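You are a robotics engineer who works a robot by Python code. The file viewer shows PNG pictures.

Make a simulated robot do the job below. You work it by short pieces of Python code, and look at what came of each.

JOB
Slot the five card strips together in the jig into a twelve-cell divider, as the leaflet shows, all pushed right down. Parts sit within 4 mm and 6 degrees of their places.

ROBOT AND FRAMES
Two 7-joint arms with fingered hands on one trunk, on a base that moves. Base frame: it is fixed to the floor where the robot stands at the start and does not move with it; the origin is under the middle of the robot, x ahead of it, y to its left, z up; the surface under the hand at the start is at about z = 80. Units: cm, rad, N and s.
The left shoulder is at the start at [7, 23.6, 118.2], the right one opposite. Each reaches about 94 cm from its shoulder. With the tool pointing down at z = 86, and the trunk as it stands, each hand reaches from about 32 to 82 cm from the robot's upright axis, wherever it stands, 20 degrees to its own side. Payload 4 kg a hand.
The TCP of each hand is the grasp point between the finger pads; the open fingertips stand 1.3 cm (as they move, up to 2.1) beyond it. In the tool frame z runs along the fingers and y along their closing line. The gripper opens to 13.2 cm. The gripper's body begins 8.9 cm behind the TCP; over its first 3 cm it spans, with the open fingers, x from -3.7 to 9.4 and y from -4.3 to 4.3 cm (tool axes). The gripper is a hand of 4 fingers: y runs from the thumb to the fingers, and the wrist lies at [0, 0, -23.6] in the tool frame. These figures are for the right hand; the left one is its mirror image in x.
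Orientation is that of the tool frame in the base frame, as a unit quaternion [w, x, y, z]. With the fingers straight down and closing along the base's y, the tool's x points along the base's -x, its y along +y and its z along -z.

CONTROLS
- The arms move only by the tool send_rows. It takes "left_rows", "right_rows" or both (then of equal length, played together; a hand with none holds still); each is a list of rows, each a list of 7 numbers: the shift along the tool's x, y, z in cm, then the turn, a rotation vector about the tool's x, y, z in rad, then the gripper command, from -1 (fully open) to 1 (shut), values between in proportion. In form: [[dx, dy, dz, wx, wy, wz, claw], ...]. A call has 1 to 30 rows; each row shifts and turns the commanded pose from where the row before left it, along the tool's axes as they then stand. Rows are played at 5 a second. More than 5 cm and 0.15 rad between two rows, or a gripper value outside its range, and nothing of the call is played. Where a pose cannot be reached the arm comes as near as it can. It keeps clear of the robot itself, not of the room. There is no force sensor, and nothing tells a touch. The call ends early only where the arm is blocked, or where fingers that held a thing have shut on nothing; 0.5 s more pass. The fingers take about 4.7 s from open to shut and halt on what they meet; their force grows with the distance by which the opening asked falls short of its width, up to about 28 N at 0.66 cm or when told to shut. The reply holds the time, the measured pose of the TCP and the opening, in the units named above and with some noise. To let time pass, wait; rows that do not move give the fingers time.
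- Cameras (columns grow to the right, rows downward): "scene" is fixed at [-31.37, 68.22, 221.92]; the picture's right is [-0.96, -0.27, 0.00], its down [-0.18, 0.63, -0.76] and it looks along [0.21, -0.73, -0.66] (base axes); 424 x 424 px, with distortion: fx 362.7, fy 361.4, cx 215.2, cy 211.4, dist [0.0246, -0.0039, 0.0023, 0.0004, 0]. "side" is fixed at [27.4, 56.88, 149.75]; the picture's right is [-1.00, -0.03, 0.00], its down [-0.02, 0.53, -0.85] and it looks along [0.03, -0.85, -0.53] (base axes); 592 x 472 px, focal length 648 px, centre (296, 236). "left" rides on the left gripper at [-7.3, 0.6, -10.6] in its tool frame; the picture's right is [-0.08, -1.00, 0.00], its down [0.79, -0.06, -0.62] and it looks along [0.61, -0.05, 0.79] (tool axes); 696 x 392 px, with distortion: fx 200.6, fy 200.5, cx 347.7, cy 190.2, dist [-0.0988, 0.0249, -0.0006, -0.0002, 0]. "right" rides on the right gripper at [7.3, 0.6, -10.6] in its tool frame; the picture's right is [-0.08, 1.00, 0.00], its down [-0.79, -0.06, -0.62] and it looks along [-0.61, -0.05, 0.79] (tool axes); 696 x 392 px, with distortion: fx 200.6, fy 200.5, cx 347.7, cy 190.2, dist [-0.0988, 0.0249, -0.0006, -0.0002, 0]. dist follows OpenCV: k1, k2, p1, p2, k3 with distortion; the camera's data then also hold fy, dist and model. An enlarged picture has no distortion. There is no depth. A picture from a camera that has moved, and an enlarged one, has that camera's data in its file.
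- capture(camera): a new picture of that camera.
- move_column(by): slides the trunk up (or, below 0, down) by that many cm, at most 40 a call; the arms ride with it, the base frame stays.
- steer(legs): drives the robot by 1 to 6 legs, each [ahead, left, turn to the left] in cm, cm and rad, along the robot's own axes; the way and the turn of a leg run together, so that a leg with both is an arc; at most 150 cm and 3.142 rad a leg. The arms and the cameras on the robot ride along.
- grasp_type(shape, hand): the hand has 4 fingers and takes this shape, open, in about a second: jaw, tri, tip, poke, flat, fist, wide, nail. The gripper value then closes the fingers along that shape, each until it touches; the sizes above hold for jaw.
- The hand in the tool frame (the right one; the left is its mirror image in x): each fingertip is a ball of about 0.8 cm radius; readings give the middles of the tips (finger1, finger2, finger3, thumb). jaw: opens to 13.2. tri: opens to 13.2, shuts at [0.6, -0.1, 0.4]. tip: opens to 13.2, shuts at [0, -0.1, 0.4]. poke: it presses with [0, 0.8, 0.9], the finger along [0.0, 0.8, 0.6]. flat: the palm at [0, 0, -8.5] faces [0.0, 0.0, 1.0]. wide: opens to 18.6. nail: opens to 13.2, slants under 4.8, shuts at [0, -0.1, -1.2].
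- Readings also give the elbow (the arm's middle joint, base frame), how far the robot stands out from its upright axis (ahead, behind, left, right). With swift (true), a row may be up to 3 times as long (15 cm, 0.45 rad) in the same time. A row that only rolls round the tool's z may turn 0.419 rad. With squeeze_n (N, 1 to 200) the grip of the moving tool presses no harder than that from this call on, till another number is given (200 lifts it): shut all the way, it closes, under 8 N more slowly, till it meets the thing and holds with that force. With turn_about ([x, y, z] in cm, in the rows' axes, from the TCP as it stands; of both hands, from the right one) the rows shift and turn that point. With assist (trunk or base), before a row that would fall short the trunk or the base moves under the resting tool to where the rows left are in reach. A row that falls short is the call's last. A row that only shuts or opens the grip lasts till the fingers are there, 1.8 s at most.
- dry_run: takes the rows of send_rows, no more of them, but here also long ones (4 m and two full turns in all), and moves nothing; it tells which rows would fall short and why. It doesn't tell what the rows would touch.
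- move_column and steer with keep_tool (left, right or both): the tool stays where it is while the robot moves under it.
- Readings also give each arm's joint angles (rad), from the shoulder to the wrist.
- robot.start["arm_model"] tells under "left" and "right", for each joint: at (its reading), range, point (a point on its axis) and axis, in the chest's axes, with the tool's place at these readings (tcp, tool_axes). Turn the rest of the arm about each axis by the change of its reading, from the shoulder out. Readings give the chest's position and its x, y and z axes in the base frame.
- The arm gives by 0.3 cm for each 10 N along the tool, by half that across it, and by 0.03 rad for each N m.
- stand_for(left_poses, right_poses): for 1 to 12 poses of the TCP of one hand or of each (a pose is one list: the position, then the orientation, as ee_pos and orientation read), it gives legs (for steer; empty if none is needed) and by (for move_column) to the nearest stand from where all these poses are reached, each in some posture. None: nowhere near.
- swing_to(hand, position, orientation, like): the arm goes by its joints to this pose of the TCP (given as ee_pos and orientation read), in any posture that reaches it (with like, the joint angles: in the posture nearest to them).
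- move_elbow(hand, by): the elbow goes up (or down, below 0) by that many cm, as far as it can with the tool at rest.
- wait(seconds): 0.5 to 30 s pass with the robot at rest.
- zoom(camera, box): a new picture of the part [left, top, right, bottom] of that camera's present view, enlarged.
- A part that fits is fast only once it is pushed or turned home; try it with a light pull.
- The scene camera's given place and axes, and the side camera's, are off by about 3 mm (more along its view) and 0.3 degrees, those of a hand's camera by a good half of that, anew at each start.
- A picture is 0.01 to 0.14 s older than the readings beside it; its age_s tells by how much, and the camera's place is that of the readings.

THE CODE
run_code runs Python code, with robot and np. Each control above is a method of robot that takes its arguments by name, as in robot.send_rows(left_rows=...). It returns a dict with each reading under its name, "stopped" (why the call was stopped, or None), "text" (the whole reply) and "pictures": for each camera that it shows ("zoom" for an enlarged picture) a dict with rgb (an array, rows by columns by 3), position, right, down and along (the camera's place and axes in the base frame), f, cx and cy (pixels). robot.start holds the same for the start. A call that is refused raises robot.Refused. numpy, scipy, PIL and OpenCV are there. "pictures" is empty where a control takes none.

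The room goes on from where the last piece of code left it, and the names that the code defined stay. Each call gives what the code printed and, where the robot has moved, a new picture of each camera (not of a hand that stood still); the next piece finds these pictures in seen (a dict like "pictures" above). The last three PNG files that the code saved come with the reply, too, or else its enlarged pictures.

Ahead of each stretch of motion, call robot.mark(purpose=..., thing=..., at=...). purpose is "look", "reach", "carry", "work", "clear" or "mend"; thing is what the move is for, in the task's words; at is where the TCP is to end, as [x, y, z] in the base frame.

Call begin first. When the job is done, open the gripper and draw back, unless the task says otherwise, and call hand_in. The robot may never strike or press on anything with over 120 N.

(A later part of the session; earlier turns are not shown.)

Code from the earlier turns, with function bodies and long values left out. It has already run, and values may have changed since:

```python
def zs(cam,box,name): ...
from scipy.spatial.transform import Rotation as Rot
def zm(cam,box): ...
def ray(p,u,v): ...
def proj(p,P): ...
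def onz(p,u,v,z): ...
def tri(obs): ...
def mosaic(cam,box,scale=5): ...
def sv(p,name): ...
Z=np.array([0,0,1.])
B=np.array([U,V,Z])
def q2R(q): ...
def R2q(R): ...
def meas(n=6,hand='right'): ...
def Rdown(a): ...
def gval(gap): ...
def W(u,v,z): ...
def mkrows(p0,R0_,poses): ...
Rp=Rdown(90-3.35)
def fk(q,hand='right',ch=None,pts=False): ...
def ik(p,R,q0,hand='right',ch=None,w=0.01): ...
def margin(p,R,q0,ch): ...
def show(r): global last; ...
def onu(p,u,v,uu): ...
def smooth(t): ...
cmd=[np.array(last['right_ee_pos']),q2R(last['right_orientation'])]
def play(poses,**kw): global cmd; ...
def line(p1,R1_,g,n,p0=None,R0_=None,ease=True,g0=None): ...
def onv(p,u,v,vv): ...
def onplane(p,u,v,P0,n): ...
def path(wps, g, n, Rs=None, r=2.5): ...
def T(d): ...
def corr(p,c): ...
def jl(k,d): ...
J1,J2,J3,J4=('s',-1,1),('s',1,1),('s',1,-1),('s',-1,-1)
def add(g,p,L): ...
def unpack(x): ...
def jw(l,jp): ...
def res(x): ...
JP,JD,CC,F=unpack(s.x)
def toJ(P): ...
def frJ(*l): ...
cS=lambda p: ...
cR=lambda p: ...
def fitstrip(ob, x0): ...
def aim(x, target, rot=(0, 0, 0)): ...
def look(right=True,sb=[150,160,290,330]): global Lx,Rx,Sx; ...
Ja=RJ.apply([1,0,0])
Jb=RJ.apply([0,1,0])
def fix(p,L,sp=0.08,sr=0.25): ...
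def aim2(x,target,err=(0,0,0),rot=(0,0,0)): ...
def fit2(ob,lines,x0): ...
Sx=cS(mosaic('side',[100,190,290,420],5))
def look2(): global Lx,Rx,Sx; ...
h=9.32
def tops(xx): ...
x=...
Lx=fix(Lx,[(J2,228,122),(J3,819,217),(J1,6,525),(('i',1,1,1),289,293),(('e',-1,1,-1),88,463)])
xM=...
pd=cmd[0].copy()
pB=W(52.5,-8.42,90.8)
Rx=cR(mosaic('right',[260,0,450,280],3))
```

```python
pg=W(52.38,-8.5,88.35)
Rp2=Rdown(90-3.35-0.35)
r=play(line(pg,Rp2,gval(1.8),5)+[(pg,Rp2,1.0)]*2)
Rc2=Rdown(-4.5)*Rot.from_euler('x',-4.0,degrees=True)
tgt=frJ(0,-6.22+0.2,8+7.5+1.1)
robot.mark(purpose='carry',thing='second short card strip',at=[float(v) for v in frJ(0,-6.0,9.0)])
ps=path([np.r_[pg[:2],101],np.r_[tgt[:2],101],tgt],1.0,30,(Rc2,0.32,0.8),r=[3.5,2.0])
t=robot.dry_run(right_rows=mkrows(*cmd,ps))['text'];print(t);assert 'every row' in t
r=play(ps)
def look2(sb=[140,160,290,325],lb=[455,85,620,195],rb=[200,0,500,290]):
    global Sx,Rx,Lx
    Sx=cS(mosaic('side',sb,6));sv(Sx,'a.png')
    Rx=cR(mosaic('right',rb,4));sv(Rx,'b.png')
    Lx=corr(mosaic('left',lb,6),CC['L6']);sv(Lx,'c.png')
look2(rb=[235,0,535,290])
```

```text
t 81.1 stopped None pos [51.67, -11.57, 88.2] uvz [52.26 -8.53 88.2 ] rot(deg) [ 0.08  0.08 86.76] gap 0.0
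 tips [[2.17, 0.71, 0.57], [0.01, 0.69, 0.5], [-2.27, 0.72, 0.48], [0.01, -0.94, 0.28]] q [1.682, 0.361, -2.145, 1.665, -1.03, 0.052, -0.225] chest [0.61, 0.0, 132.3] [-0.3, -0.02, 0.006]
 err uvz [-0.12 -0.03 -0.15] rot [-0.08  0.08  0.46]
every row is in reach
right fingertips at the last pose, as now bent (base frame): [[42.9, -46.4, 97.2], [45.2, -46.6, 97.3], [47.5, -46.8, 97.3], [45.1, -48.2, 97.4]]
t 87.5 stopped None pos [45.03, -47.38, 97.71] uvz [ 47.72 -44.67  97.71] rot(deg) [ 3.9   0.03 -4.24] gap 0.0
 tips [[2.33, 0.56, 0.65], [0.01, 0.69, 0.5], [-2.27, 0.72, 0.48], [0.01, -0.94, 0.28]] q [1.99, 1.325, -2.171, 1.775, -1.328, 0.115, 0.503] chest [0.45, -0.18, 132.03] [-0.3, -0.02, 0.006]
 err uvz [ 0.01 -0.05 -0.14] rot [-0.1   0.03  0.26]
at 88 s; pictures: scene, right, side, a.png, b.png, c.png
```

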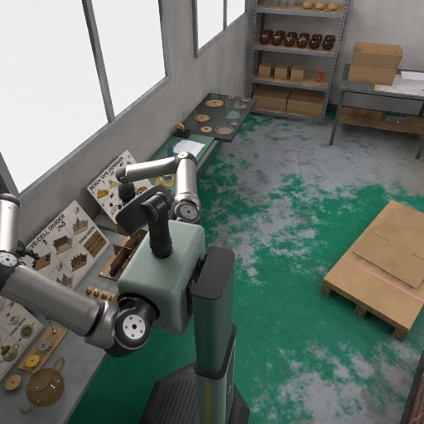

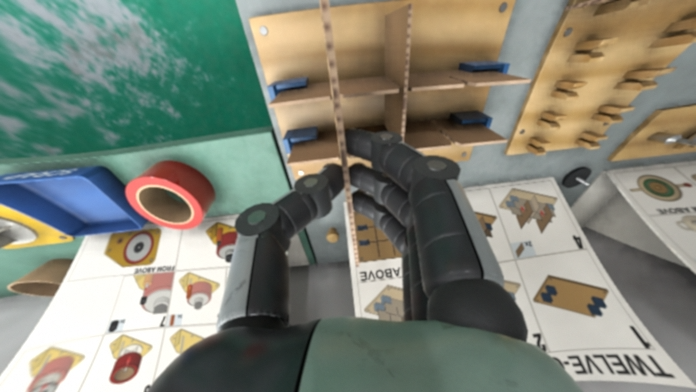

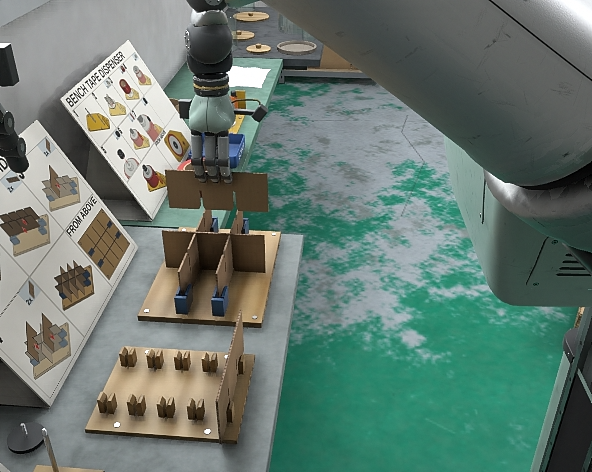

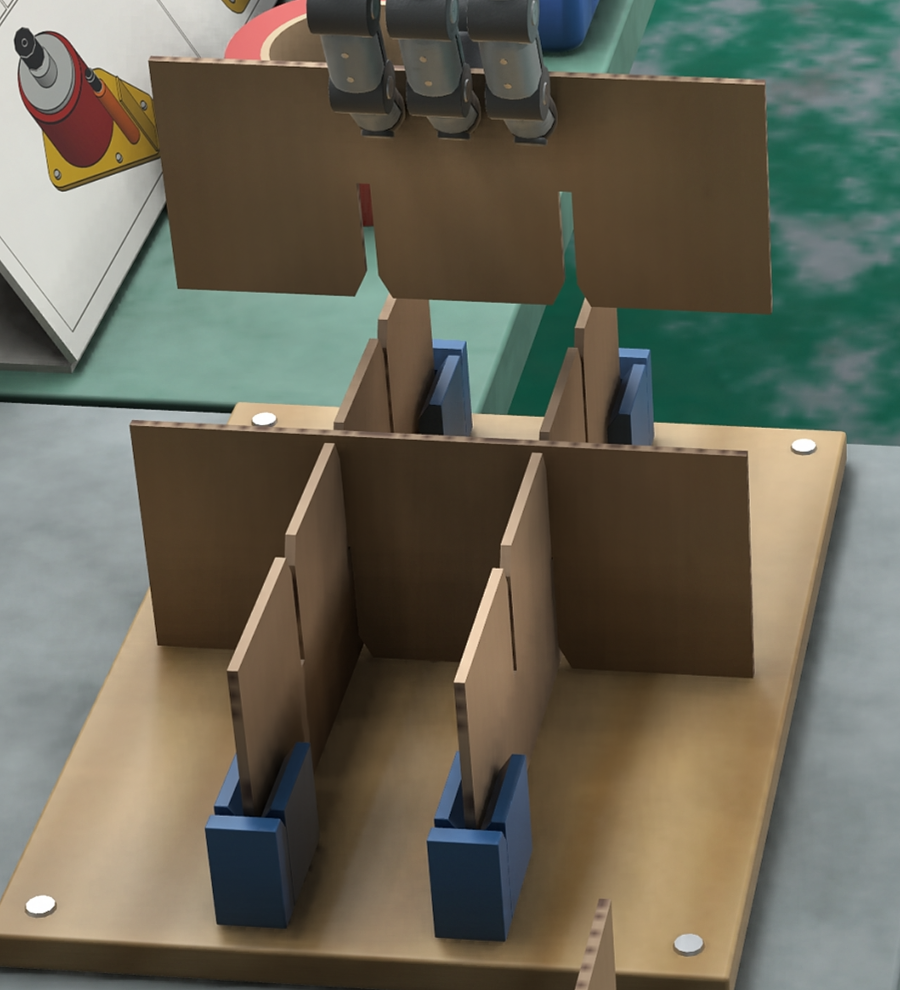

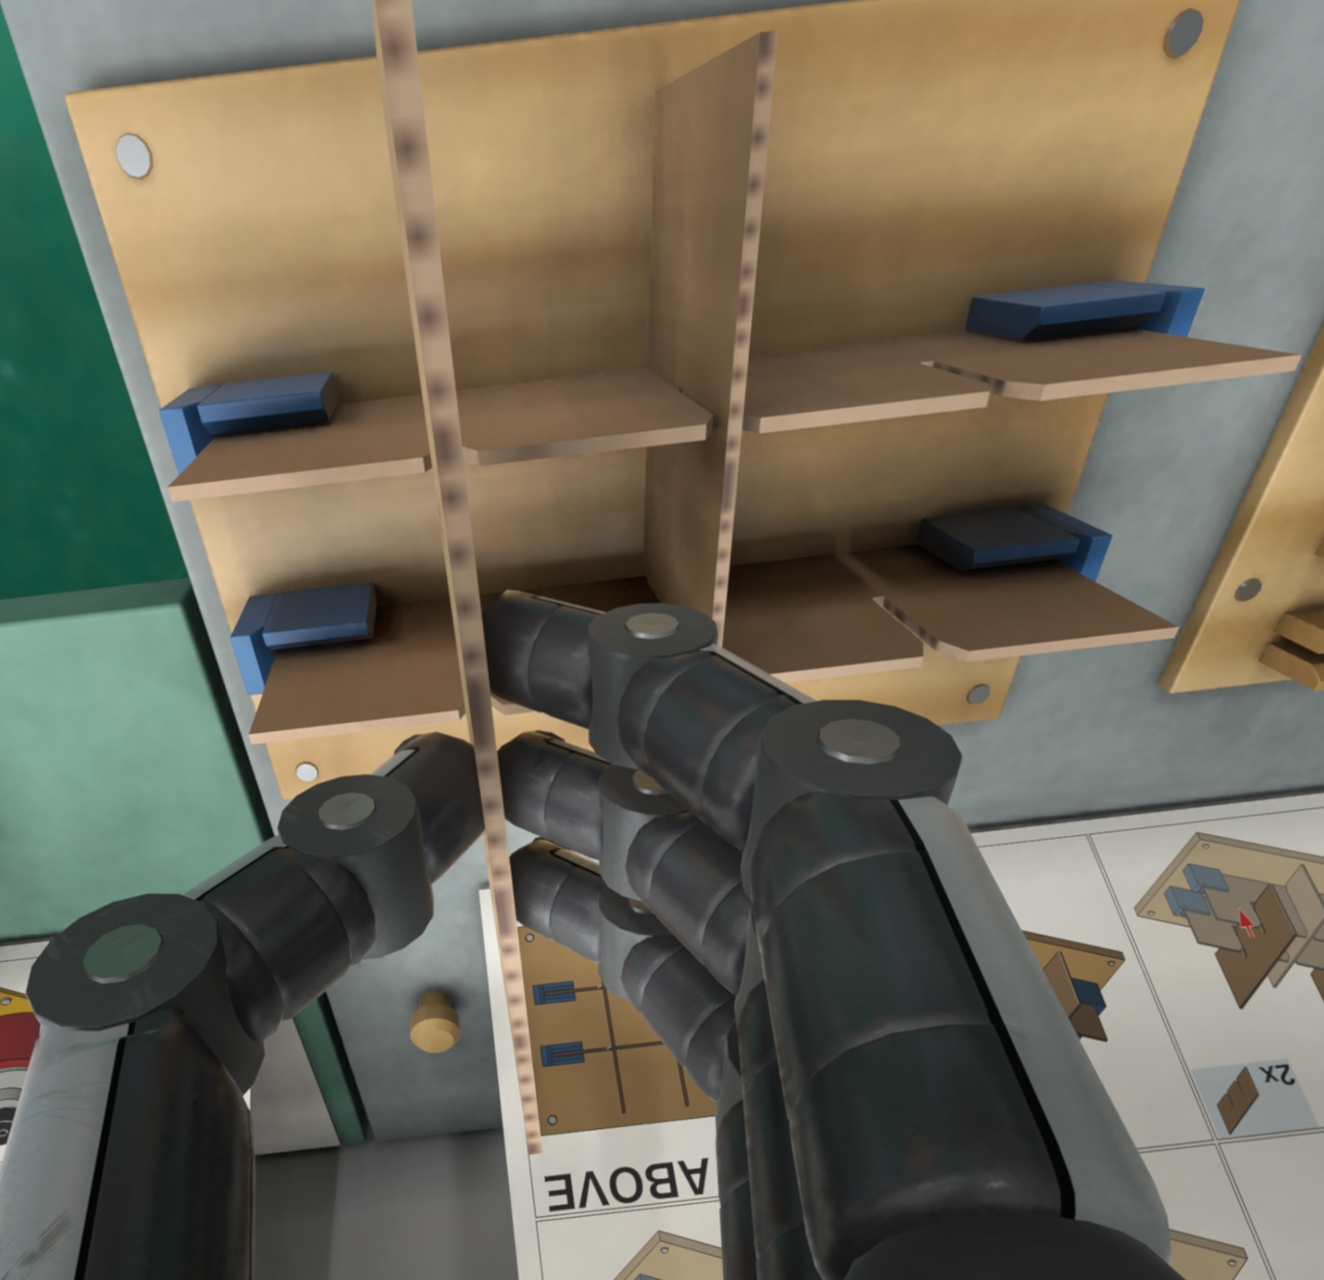

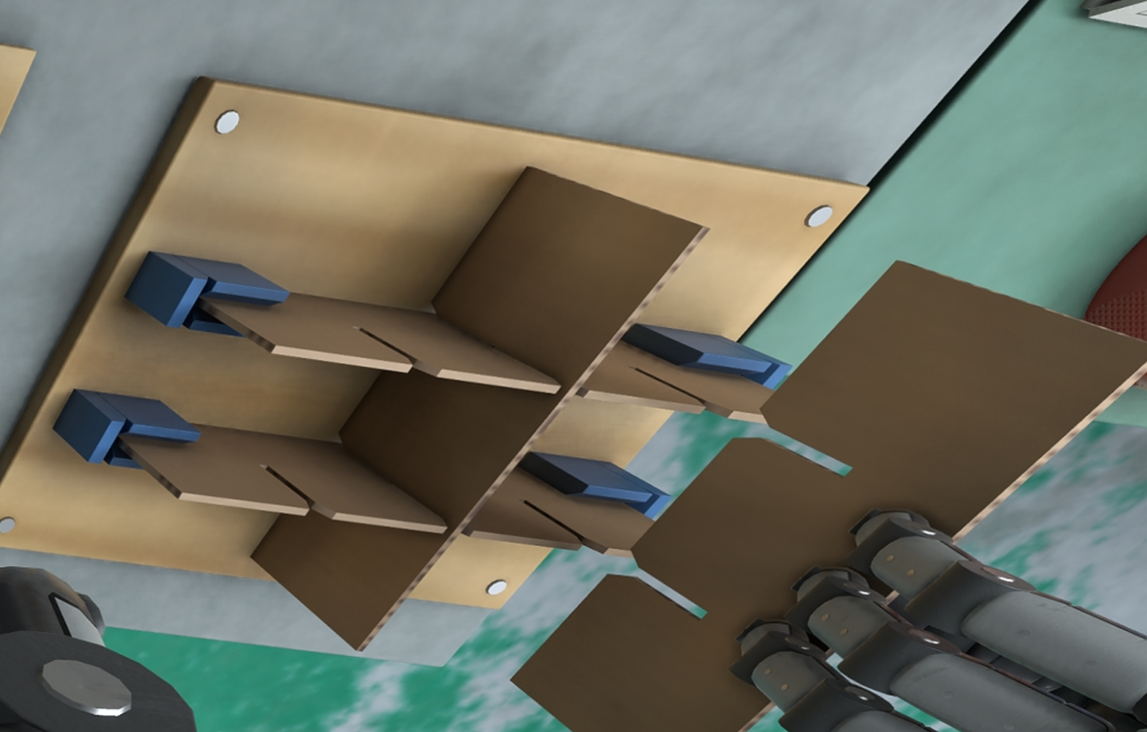

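```python
Rx=fix(Rx,[(J1,1184,33),(J4,134,155),(J3,307,772),(J2,979,693),(('e',-1,1,-1),1205,288),(('e',1,1,-1),1112,535),(('e',-1,-1,-1),160,409),(('e',1,-1,-1),231,634)])
Lx=fix(Lx,[(J2,228,122),(J3,819,217),(J1,6,525),(J4,496,587),(('i',1,1,1),289,293),(('e',-1,1,-1),88,463)])
x=fit2([(Sx,(h,.15,0),177,288),(Sx,(-h,.15,0),770,313),(Sx,(h,.15,8),149,61),(Sx,(-h,.15,8),764,85),(Sx,(3.11,.15,4),363,184),(Sx,(-3.11,.15,4),565,192),(Lx,(h,.15,0),897,261),(Lx,(-h,.15,0),510,680),(Rx,(h,0,8),535,1153)],
[(Rx,(h,0,8),(-h,0,8),393,0),(Rx,(h,0,8),(-h,0,8),452,470),(Lx,(h,.15,8),(-h,.15,8),1040,459)],[0,-6.2,9,0,0,0,0])
xA=fitstrip([(Sx,(0,12.44,8),232,671),(Lx,(0,12.44,8),273,350),(Sx,(0,6.82,8),279,558),(Sx,(0,5.62,8),290,535),(Sx,(0,.6,8),329,444),(Sx,(0,-5.62,8),373,339),(Sx,(0,-6.82,8),382,319),(Rx,(0,12.44,8),1176,632),(Rx,(0,-12.44,8),251,738),(Rx,(0,-6.82,8),460,716),(Rx,(0,-5.62,8),506,711),(Rx,(0,6.82,8),969,655)],[3.1,0,0,0,0,0,0])
xD=fitstrip([(Sx,(0,12.44,8),460,683),(Lx,(0,12.44,8),180,496),(Sx,(0,6.82,8),498,569),(Sx,(0,5.62,8),506,545),(Sx,(0,.6,8),537,454),(Sx,(0,-5.62,8),572,348),(Sx,(0,-6.82,8),579,328),(Rx,(0,12.44,8),1298,361),(Rx,(0,-12.44,8),171,494),(Rx,(0,-6.82,8),424,465),(Rx,(0,-5.62,8),479,458),(Rx,(0,-.6,8),706,433),(Rx,(0,.6,8),759,426),(Rx,(0,5.62,8),987,400),(Rx,(0,6.82,8),1042,393)],[-3.1,0,0,0,0,0,0])
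tA,tD=tops(xA),tops(xD);print(tA);print(tD)
m=(tA[0]+tD[0])/2;yw=np.degrees((tA[0][1]-tD[0][1])/6.22);print(m,yw)
assert abs(x[0])<0.5 and abs(x[1]+6.22)<0.6
rot=(0,0,yw*0.7)
p1,R1h=aim(x,(m[0]-0.02,m[1]-0.02,8.2),rot);p2,_=aim(x,(m[0]-0.02,m[1]-0.04,4.6),rot)
robot.mark(purpose='work',thing='second short card strip',at=[float(v) for v in p2-Z*3.2])
r=play(line(p1,R1h,1.0,4)+line(p2,R1h,1.0,12,p1,R1h))
look2(rb=[235,0,535,290])
```

```text
fix [-0.03  0.16 -0.06 -0.01 -0.02  0.1 ] res [ 1.28 -0.45 -0.08 -0.17 -0.02 -0.9  -0.33  1.02 -0.94  0.21 -0.26 -0.59  0.15 -0.03 -0.11  1.8 ]
fix [ 0.09 -0.01  0.   -0.01 -0.15  0.05] res [ 0.18  0.53 -0.78 -0.4  -0.05  0.62 -0.48  0.24  1.26 -0.17  0.31 -0.83]
strip pose [ 0.13 -6.45  9.1  -2.08 -0.09  0.42] res [ 0.38 -0.71  0.85  0.31 -1.01 -1.1   0.03 -0.71 -0.14  0.07 -0.42  0.5   0.1  -0.23 -0.31 -0.35  0.54 -1.03 -0.33  0.64 -0.1 ]
strip pose [ 3.14  0.07 -0.   -0.08  0.13  0.07] res [-0.65  0.48  0.2  -0.27  0.78 -0.05 -0.42 -0.04 -0.26 -0.82  0.44 -0.61 -0.38  0.22  0.96 -0.62  0.9   1.22  0.54 -1.11 -0.88 -1.3  -1.31  0.77]
strip pose [-3.07  0.02 -0.03  0.04 -0.1   0.14] res [-0.89 -0.36  0.48  0.34 -0.33 -0.49 -0.53  0.41 -0.37 -0.82  0.18 -0.07 -0.31  0.68 -0.69  0.97  0.21  0.83  0.45 -0.05 -0.39  0.56 -0.51 -1.21
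  0.81 -0.62  0.34 -1.46 -0.19 -0.89]
[[ 3.17 -6.14  8.01]
 [ 3.16  0.08  8.  ]
 [ 3.15  6.3   7.99]]
[[-3.07 -6.2   7.96]
 [-3.08  0.02  7.97]
 [-3.1   6.24  7.97]]
[ 0.05 -6.17  7.99] 0.5699772047597109
t 91.0 stopped None pos [45.04, -47.36, 93.17] uvz [ 47.73 -44.65  93.17] rot(deg) [ 6.06  0.45 -4.22] gap 0.0
 tips [[2.33, 0.56, 0.65], [0.01, 0.69, 0.5], [-2.27, 0.72, 0.48], [0.01, -0.94, 0.28]] q [1.874, 1.311, -2.189, 1.716, -1.197, 0.127, 0.464] chest [0.44, -0.18, 132.03] [-0.3, -0.02, 0.006]
 err uvz [ 0.1   0.01 -0.19] rot [-0.    0.32  0.3 ]
at 91 s; pictures: scene, right, side, a.png, b.png, c.png
```

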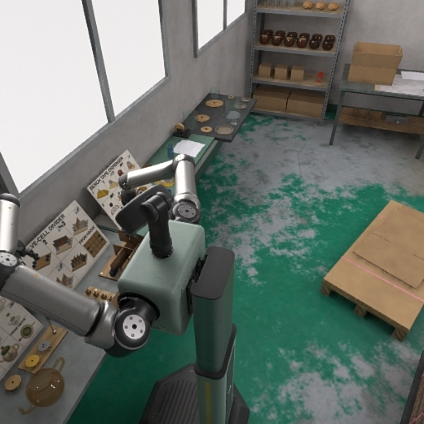

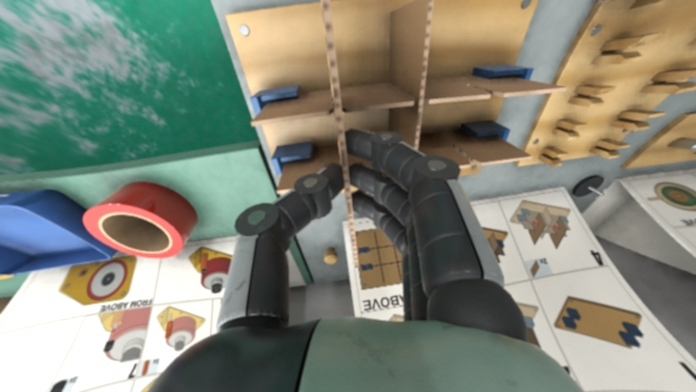

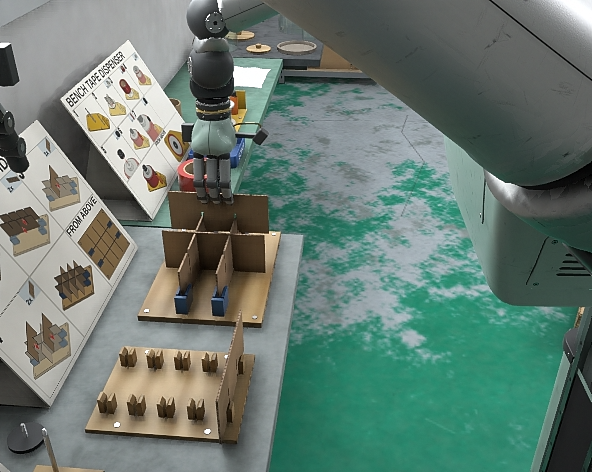

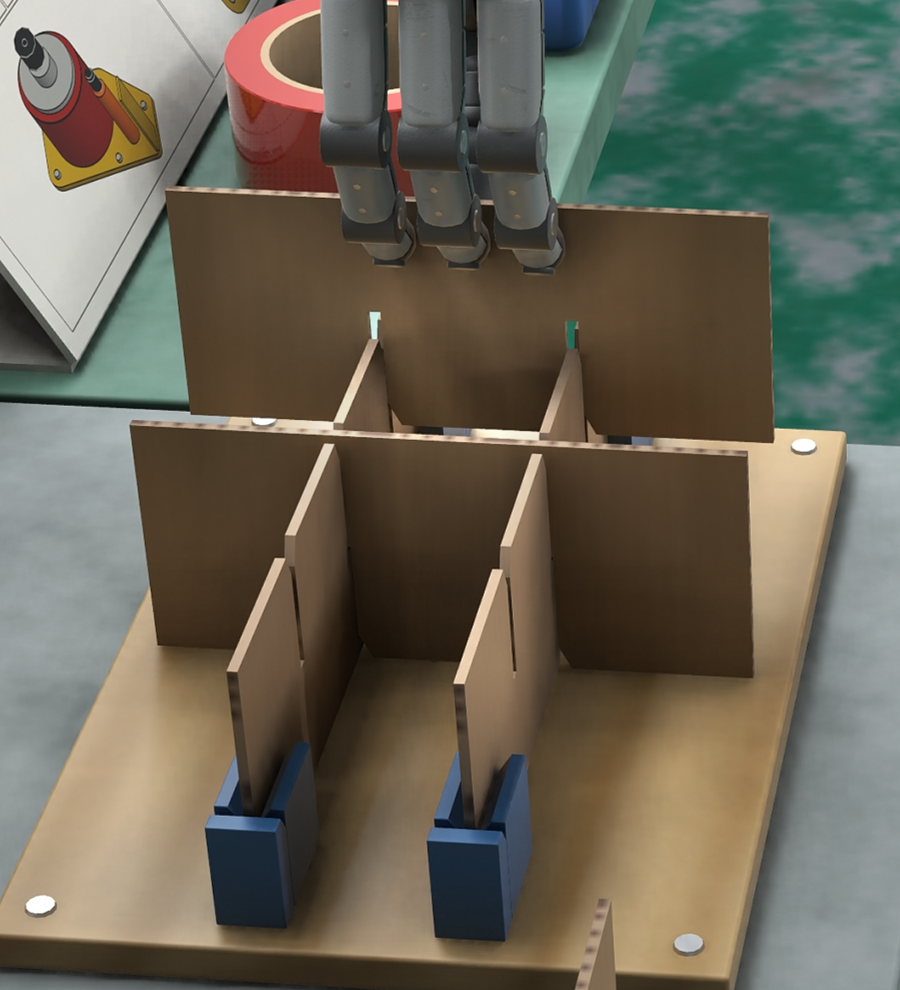

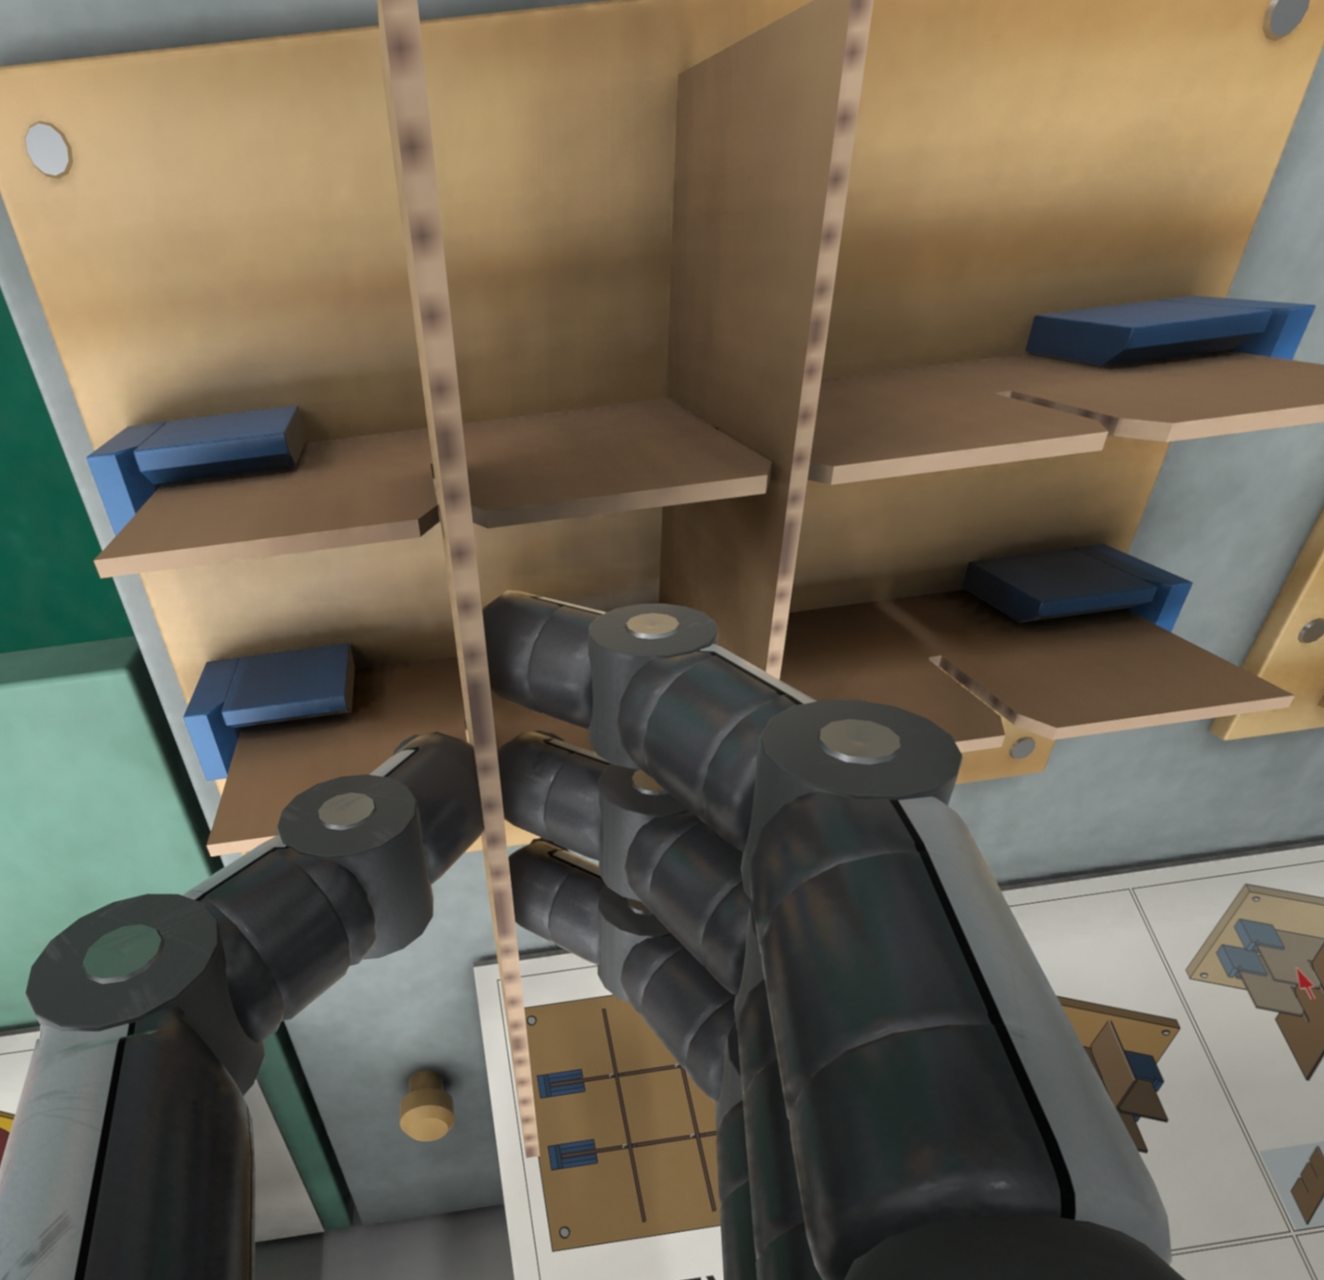

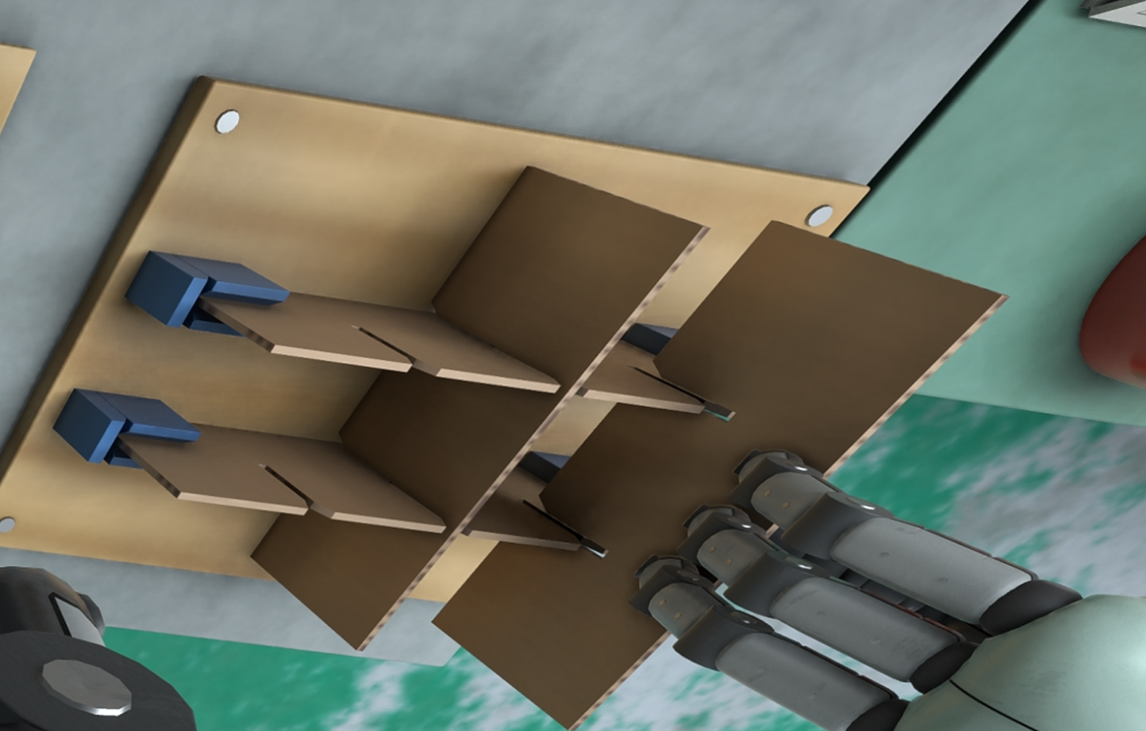

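```python
Rx=fix(Rx,[(J4,49,149),(J2,1022,747),(('e',-1,1,-1),1316,305),(('e',1,1,-1),1192,581),(('e',-1,-1,-1),87,456),(('e',1,-1,-1),184,716)])
Lx=fix(Lx,[(J2,228,122),(J3,819,216),(J1,6,525),(('i',1,1,1),289,293),(('e',-1,1,-1),88,463)])
x=fit2([(Sx,(h,.15,0),191,414),(Sx,(-h,.15,0),773,442),(Sx,(h,.15,8),166,190),(Sx,(-h,.15,8),767,216),(Sx,(3.11,.15,4),374,312),(Sx,(-3.11,.15,4),571,321),(Lx,(h,.15,0),773,220),(Lx,(-h,.15,0),431,622),(Lx,(h,.15,8),1002,294),(Rx,(h,0,8),532,1156)],
[(Rx,(h,0,8),(-h,0,8),399,0),(Rx,(h,0,8),(-h,0,8),454,470)],[0,-6.2,4.6,0,0,0,0])
assert abs(x[0]-m[0])<0.25 and abs(x[1]-m[1])<0.25 and abs(x[2]-4.6)<0.3
pd=cmd[0]-Z*(x[2]-1.45)-Ja*((x[0]-m[0])*0.7+0.04)-Jb*(x[1]-m[1])*0.7
r=play(path([np.r_[pd[:2],cmd[0][2]-0.5],pd],1.0,12,r=0.3))
look2(rb=[235,0,535,290])
```

```text
fix [ 0.02  0.07  0.07 -0.23 -0.01 -0.01] res [-1.07 -0.33  0.82  0.16 -0.48  0.02 -0.1   0.48  0.94  0.59  0.36 -0.62]
fix [ 0.08 -0.03  0.01  0.   -0.14  0.07] res [-0.02  0.38 -0.91  0.22 -0.03  0.53  1.17 -0.36  0.3  -0.94]
strip pose [ 0.12 -6.18  4.65  0.16  0.03 -0.04] res [-0.45 -0.92 -0.12 -0.51 -1.76 -0.35 -0.01  0.26 -0.64  0.4   0.02  0.59 -0.8   0.63  0.42  0.06  0.41  1.64 -0.07 -1.13 -0.41  0.65]
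t 93.5 stopped None pos [44.96, -47.42, 90.11] uvz [ 47.65 -44.71  90.11] rot(deg) [ 6.18  0.46 -4.22] gap 0.0
 tips [[2.33, 0.56, 0.65], [0.01, 0.69, 0.5], [-2.36, 0.69, 0.52], [0.01, -0.94, 0.28]] q [1.794, 1.288, -2.199, 1.686, -1.11, 0.113, 0.457] chest [0.46, -0.18, 132.03] [-0.3, -0.02, 0.006]
 err uvz [ 0.11 -0.07 -0.05] rot [0.11 0.32 0.3 ]
at 94 s; pictures: scene, right, side, a.png, b.png, c.png
```

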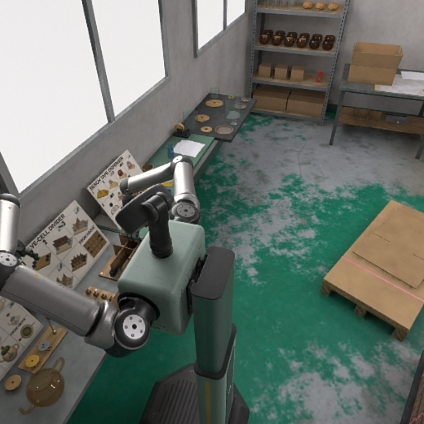

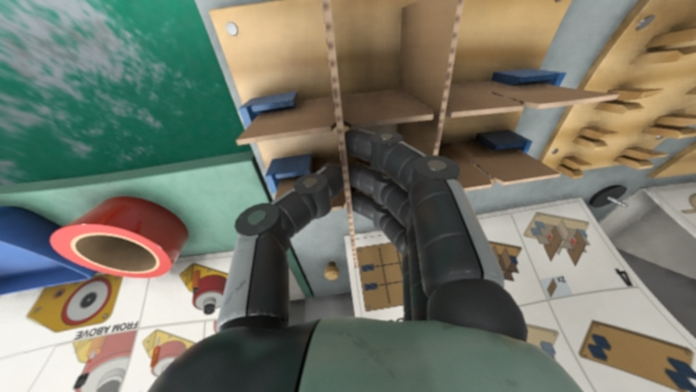

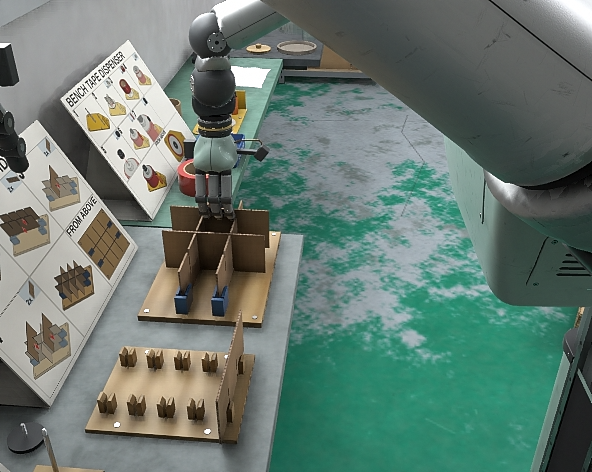

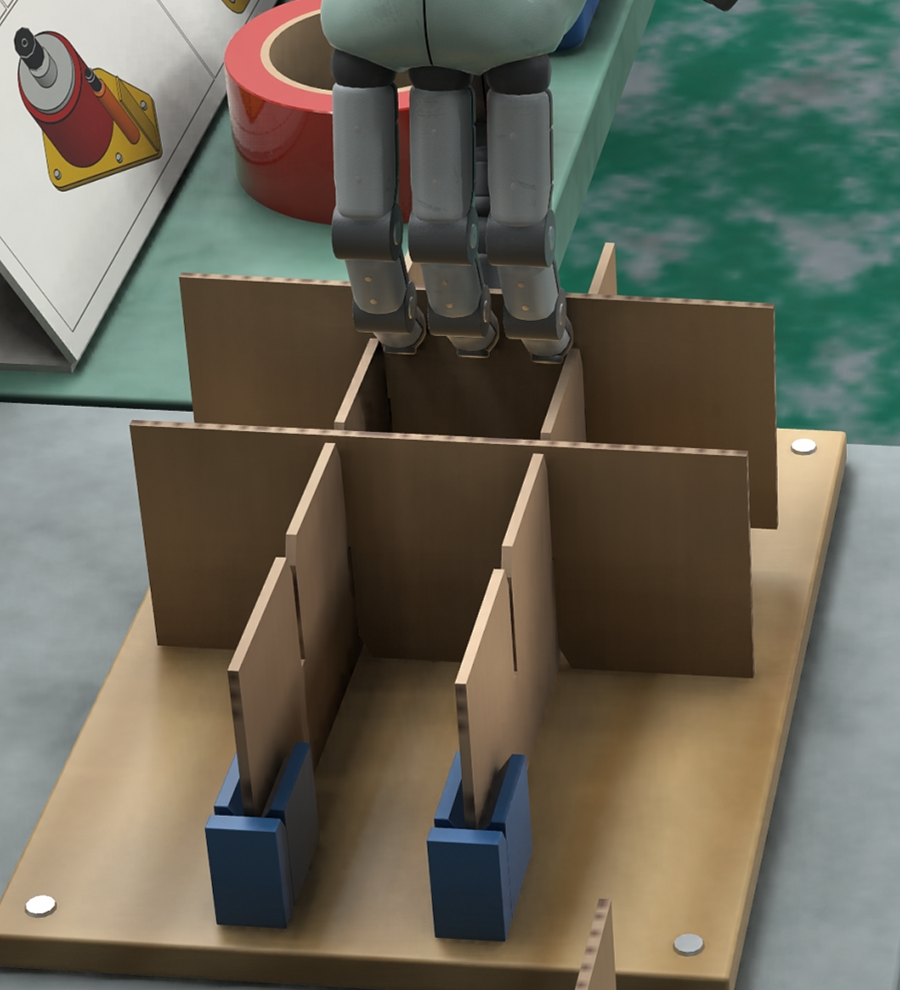

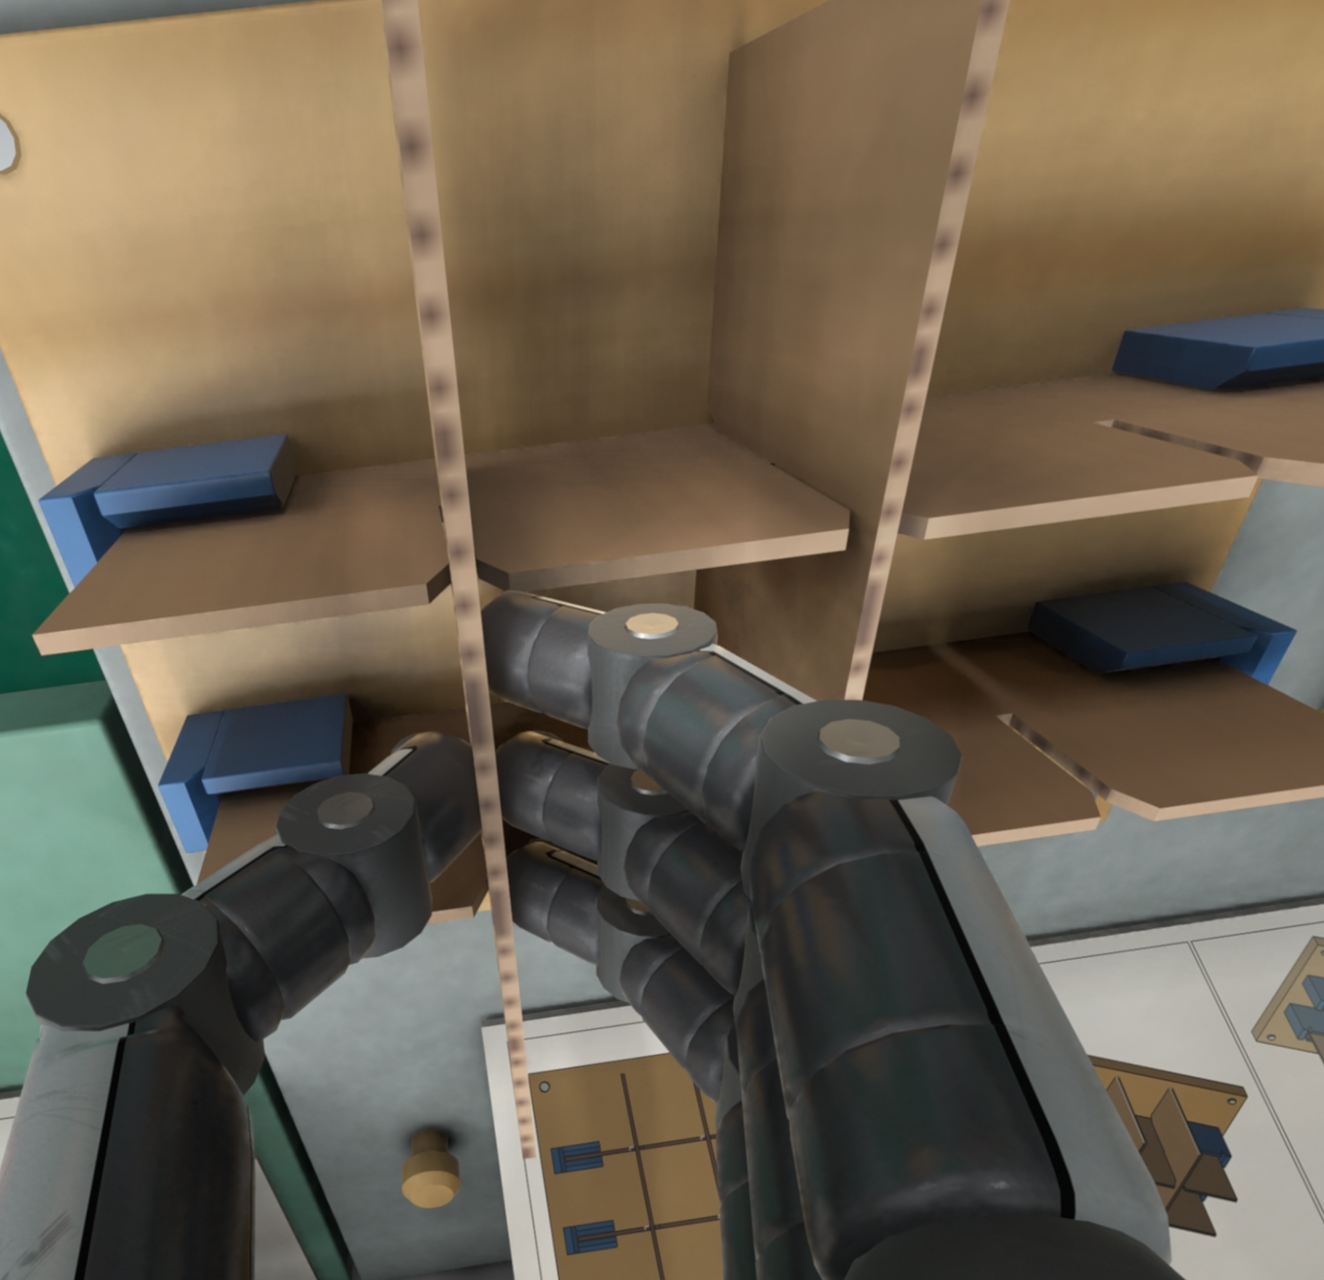

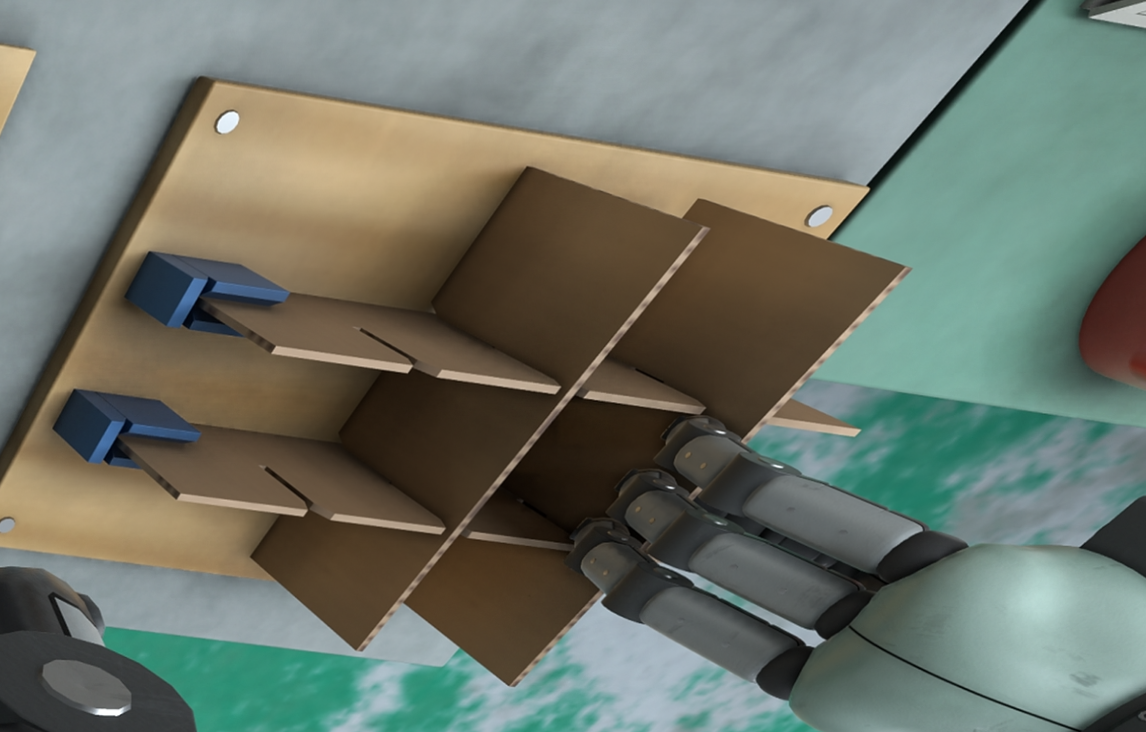

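```python
robot.mark(purpose='clear',thing='second short card strip',at=[float(v) for v in cmd[0]])
r=play([(cmd[0],cmd[1],gval(1.8))])
Sx=cS(mosaic('side',[140,185,290,450],5));sv(Sx,'a.png')
Lx=corr(mosaic('left',[455,85,620,195],6),CC['L6']);sv(Lx,'c.png')
```

```text
t 95.0 stopped None pos [44.96, -47.43, 90.12] uvz [ 47.65 -44.72  90.12] rot(deg) [ 6.18  0.46 -4.22] gap 1.75
 tips [[2.34, 1.69, 0.54], [0.02, 1.57, 0.52], [-2.27, 1.6, 0.56], [0.04, -1.83, 0.38]] q [1.794, 1.29, -2.199, 1.686, -1.11, 0.113, 0.457] chest [0.46, -0.18, 132.03] [-0.3, -0.02, 0.006]
 err uvz [ 0.11 -0.08 -0.04] rot [0.11 0.32 0.3 ]
at 95 s; pictures: scene, right, side, a.png, c.png
```

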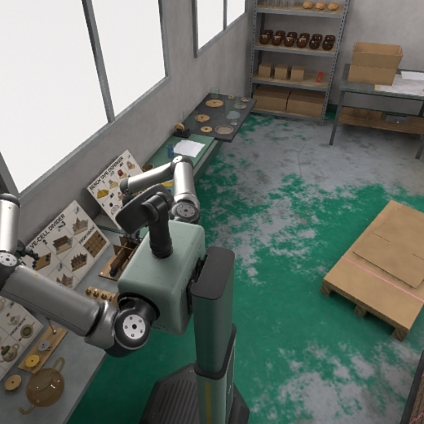

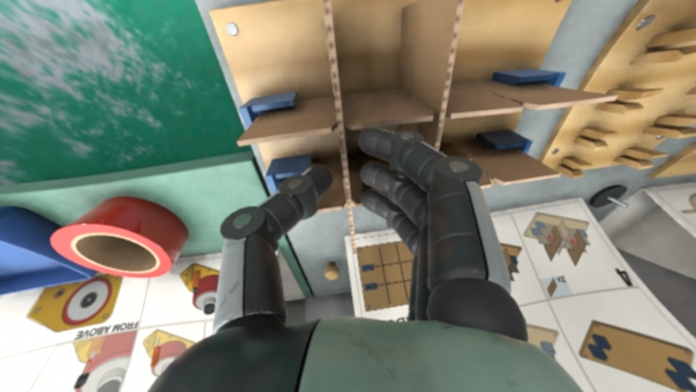

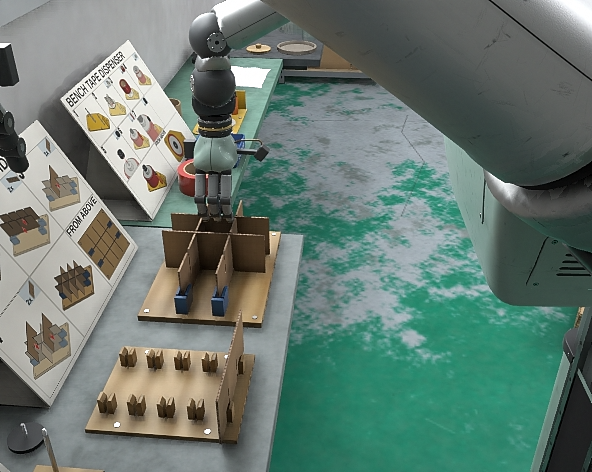

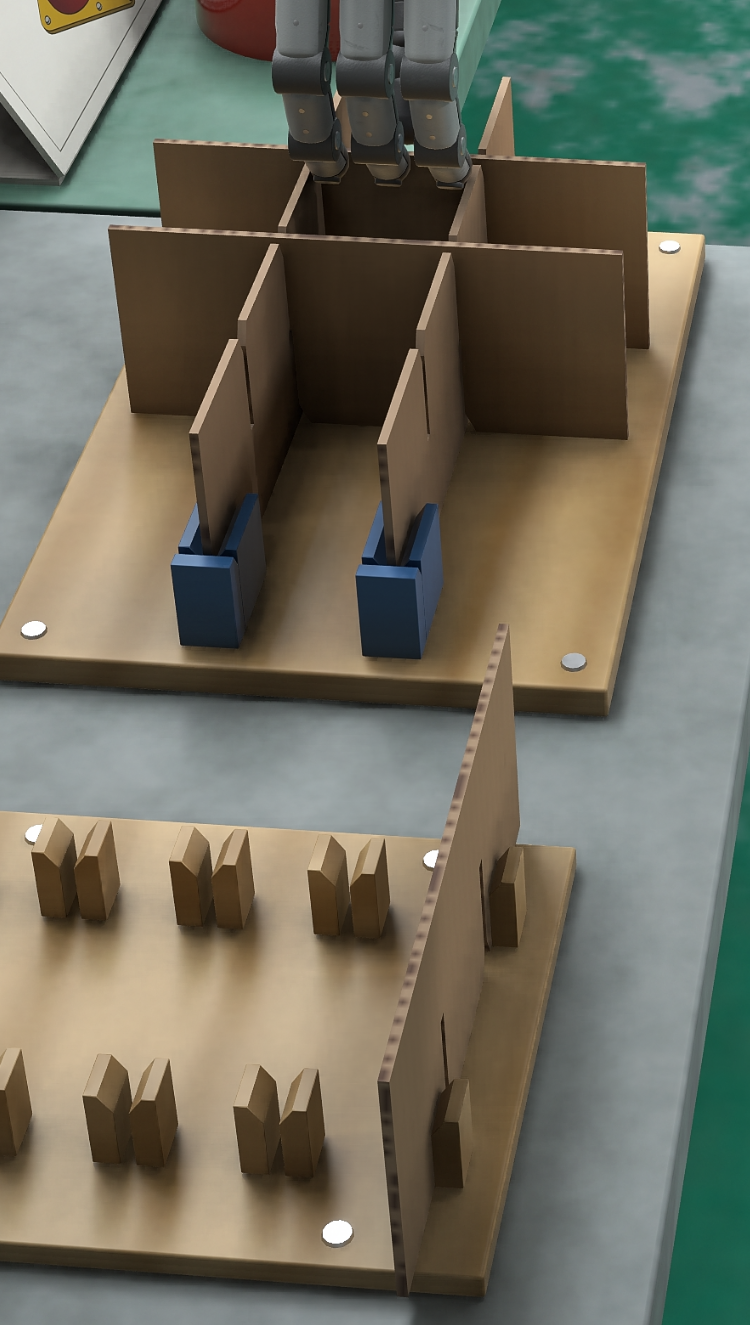

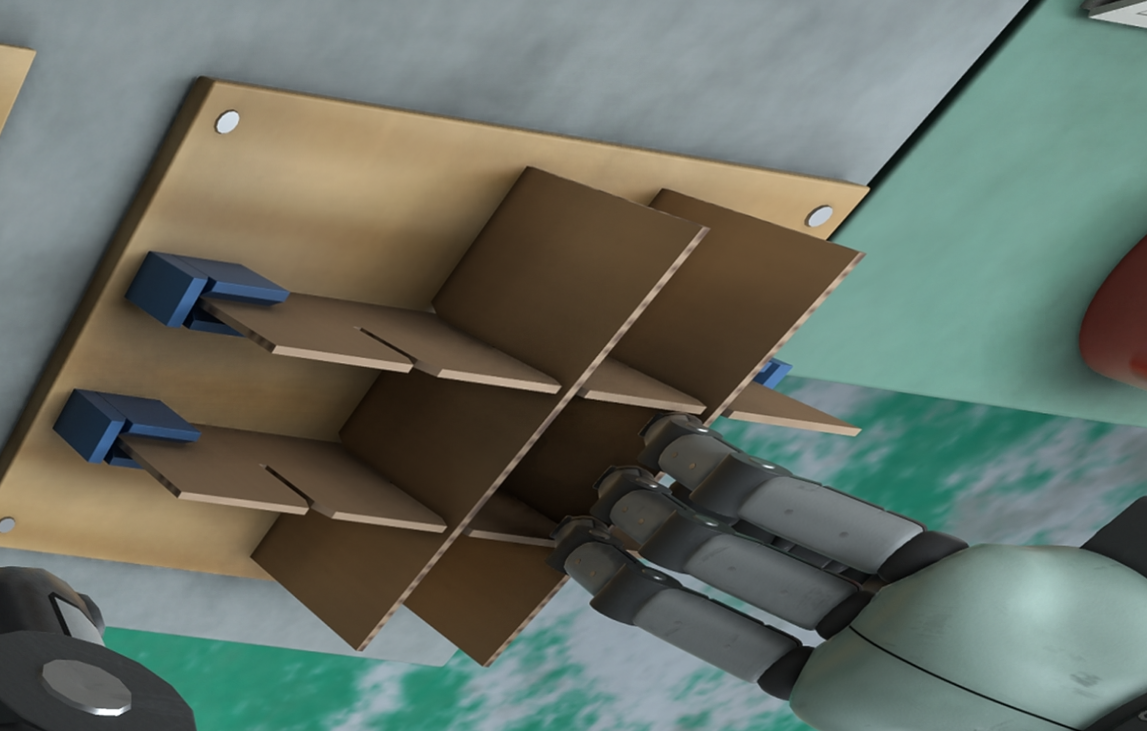

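```python
Lx=fix(Lx,[(J2,228,122),(J3,819,216),(J1,6,525),(('i',1,1,1),289,293),(('e',-1,1,-1),88,463)])
xF=fit2([(Sx,(-h,.15,0),649,348),(Sx,(h,.15,8),154,143),(Sx,(-h,.15,8),644,167),(Lx,(h,.15,0),664,188),(Lx,(h,.15,8),859,251),(Lx,(-h,.15,8),483,666)],[],[0,-6.2,0,0,0,0,0])
e1,e2=B@onz(Sx,384,1081,88.8),B@onz(Sx,503,625,88.78);print(e1,e2)
assert abs(xF[2])<0.25
eu,ev=(e1+e2)[:2]/2
pd=cmd[0].copy()
robot.mark(purpose='reach',thing='third short card strip',at=[float(v) for v in W(eu,ev,88.35)])
pE=W(eu+0.05,ev,90.8)
ps=path([pd+Z*4.5,pE+Z*3.5,pE],gval(1.8),23,(Rp2,0.22,0.82),r=2.5)
t=robot.dry_run(right_rows=mkrows(*cmd,ps))['text'];print(t);assert 'every row' in t
r=play(ps)
Rx=cR(mosaic('right',[260,0,450,280],3));sv(Rx,'b.png')
```

```text
fix [ 0.08 -0.03  0.01 -0.   -0.14  0.07] res [ 0.01  0.39 -0.91  0.19 -0.06  0.52  1.18 -0.34  0.3  -0.93]
strip pose [ 0.01 -6.21 -0.08  0.44  0.21 -0.51] res [ 0.43 -0.27 -0.69  0.16  0.28 -0.07 -0.29  0.24  0.44  0.41 -0.25 -0.96]
[39.36  0.88 88.8 ] [ 39.36 -17.73  88.78]
every row is in reach
right fingertips at the last pose, as now bent (base frame): [[36.9, -12.9, 90.3], [37.0, -10.6, 90.3], [37.3, -8.3, 90.2], [40.6, -10.8, 90.5]]
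t 100.0 stopped None pos [38.65, -10.62, 90.72] uvz [39.2  -8.34 90.72] rot(deg) [ 0.08 -0.08 86.6 ] gap 1.76
 tips [[2.34, 1.69, 0.54], [-0.07, 1.71, 0.54], [-2.3, 1.71, 0.64], [0.04, -1.83, 0.38]] q [1.688, 0.447, -2.065, 2.138, -1.134, -0.143, 0.12] chest [0.45, 0.18, 132.07] [-0.3, -0.02, 0.006]
 err uvz [-0.2   0.08 -0.08] rot [0.08 0.08 0.3 ]
at 100 s; pictures: scene, right, side, b.png
```

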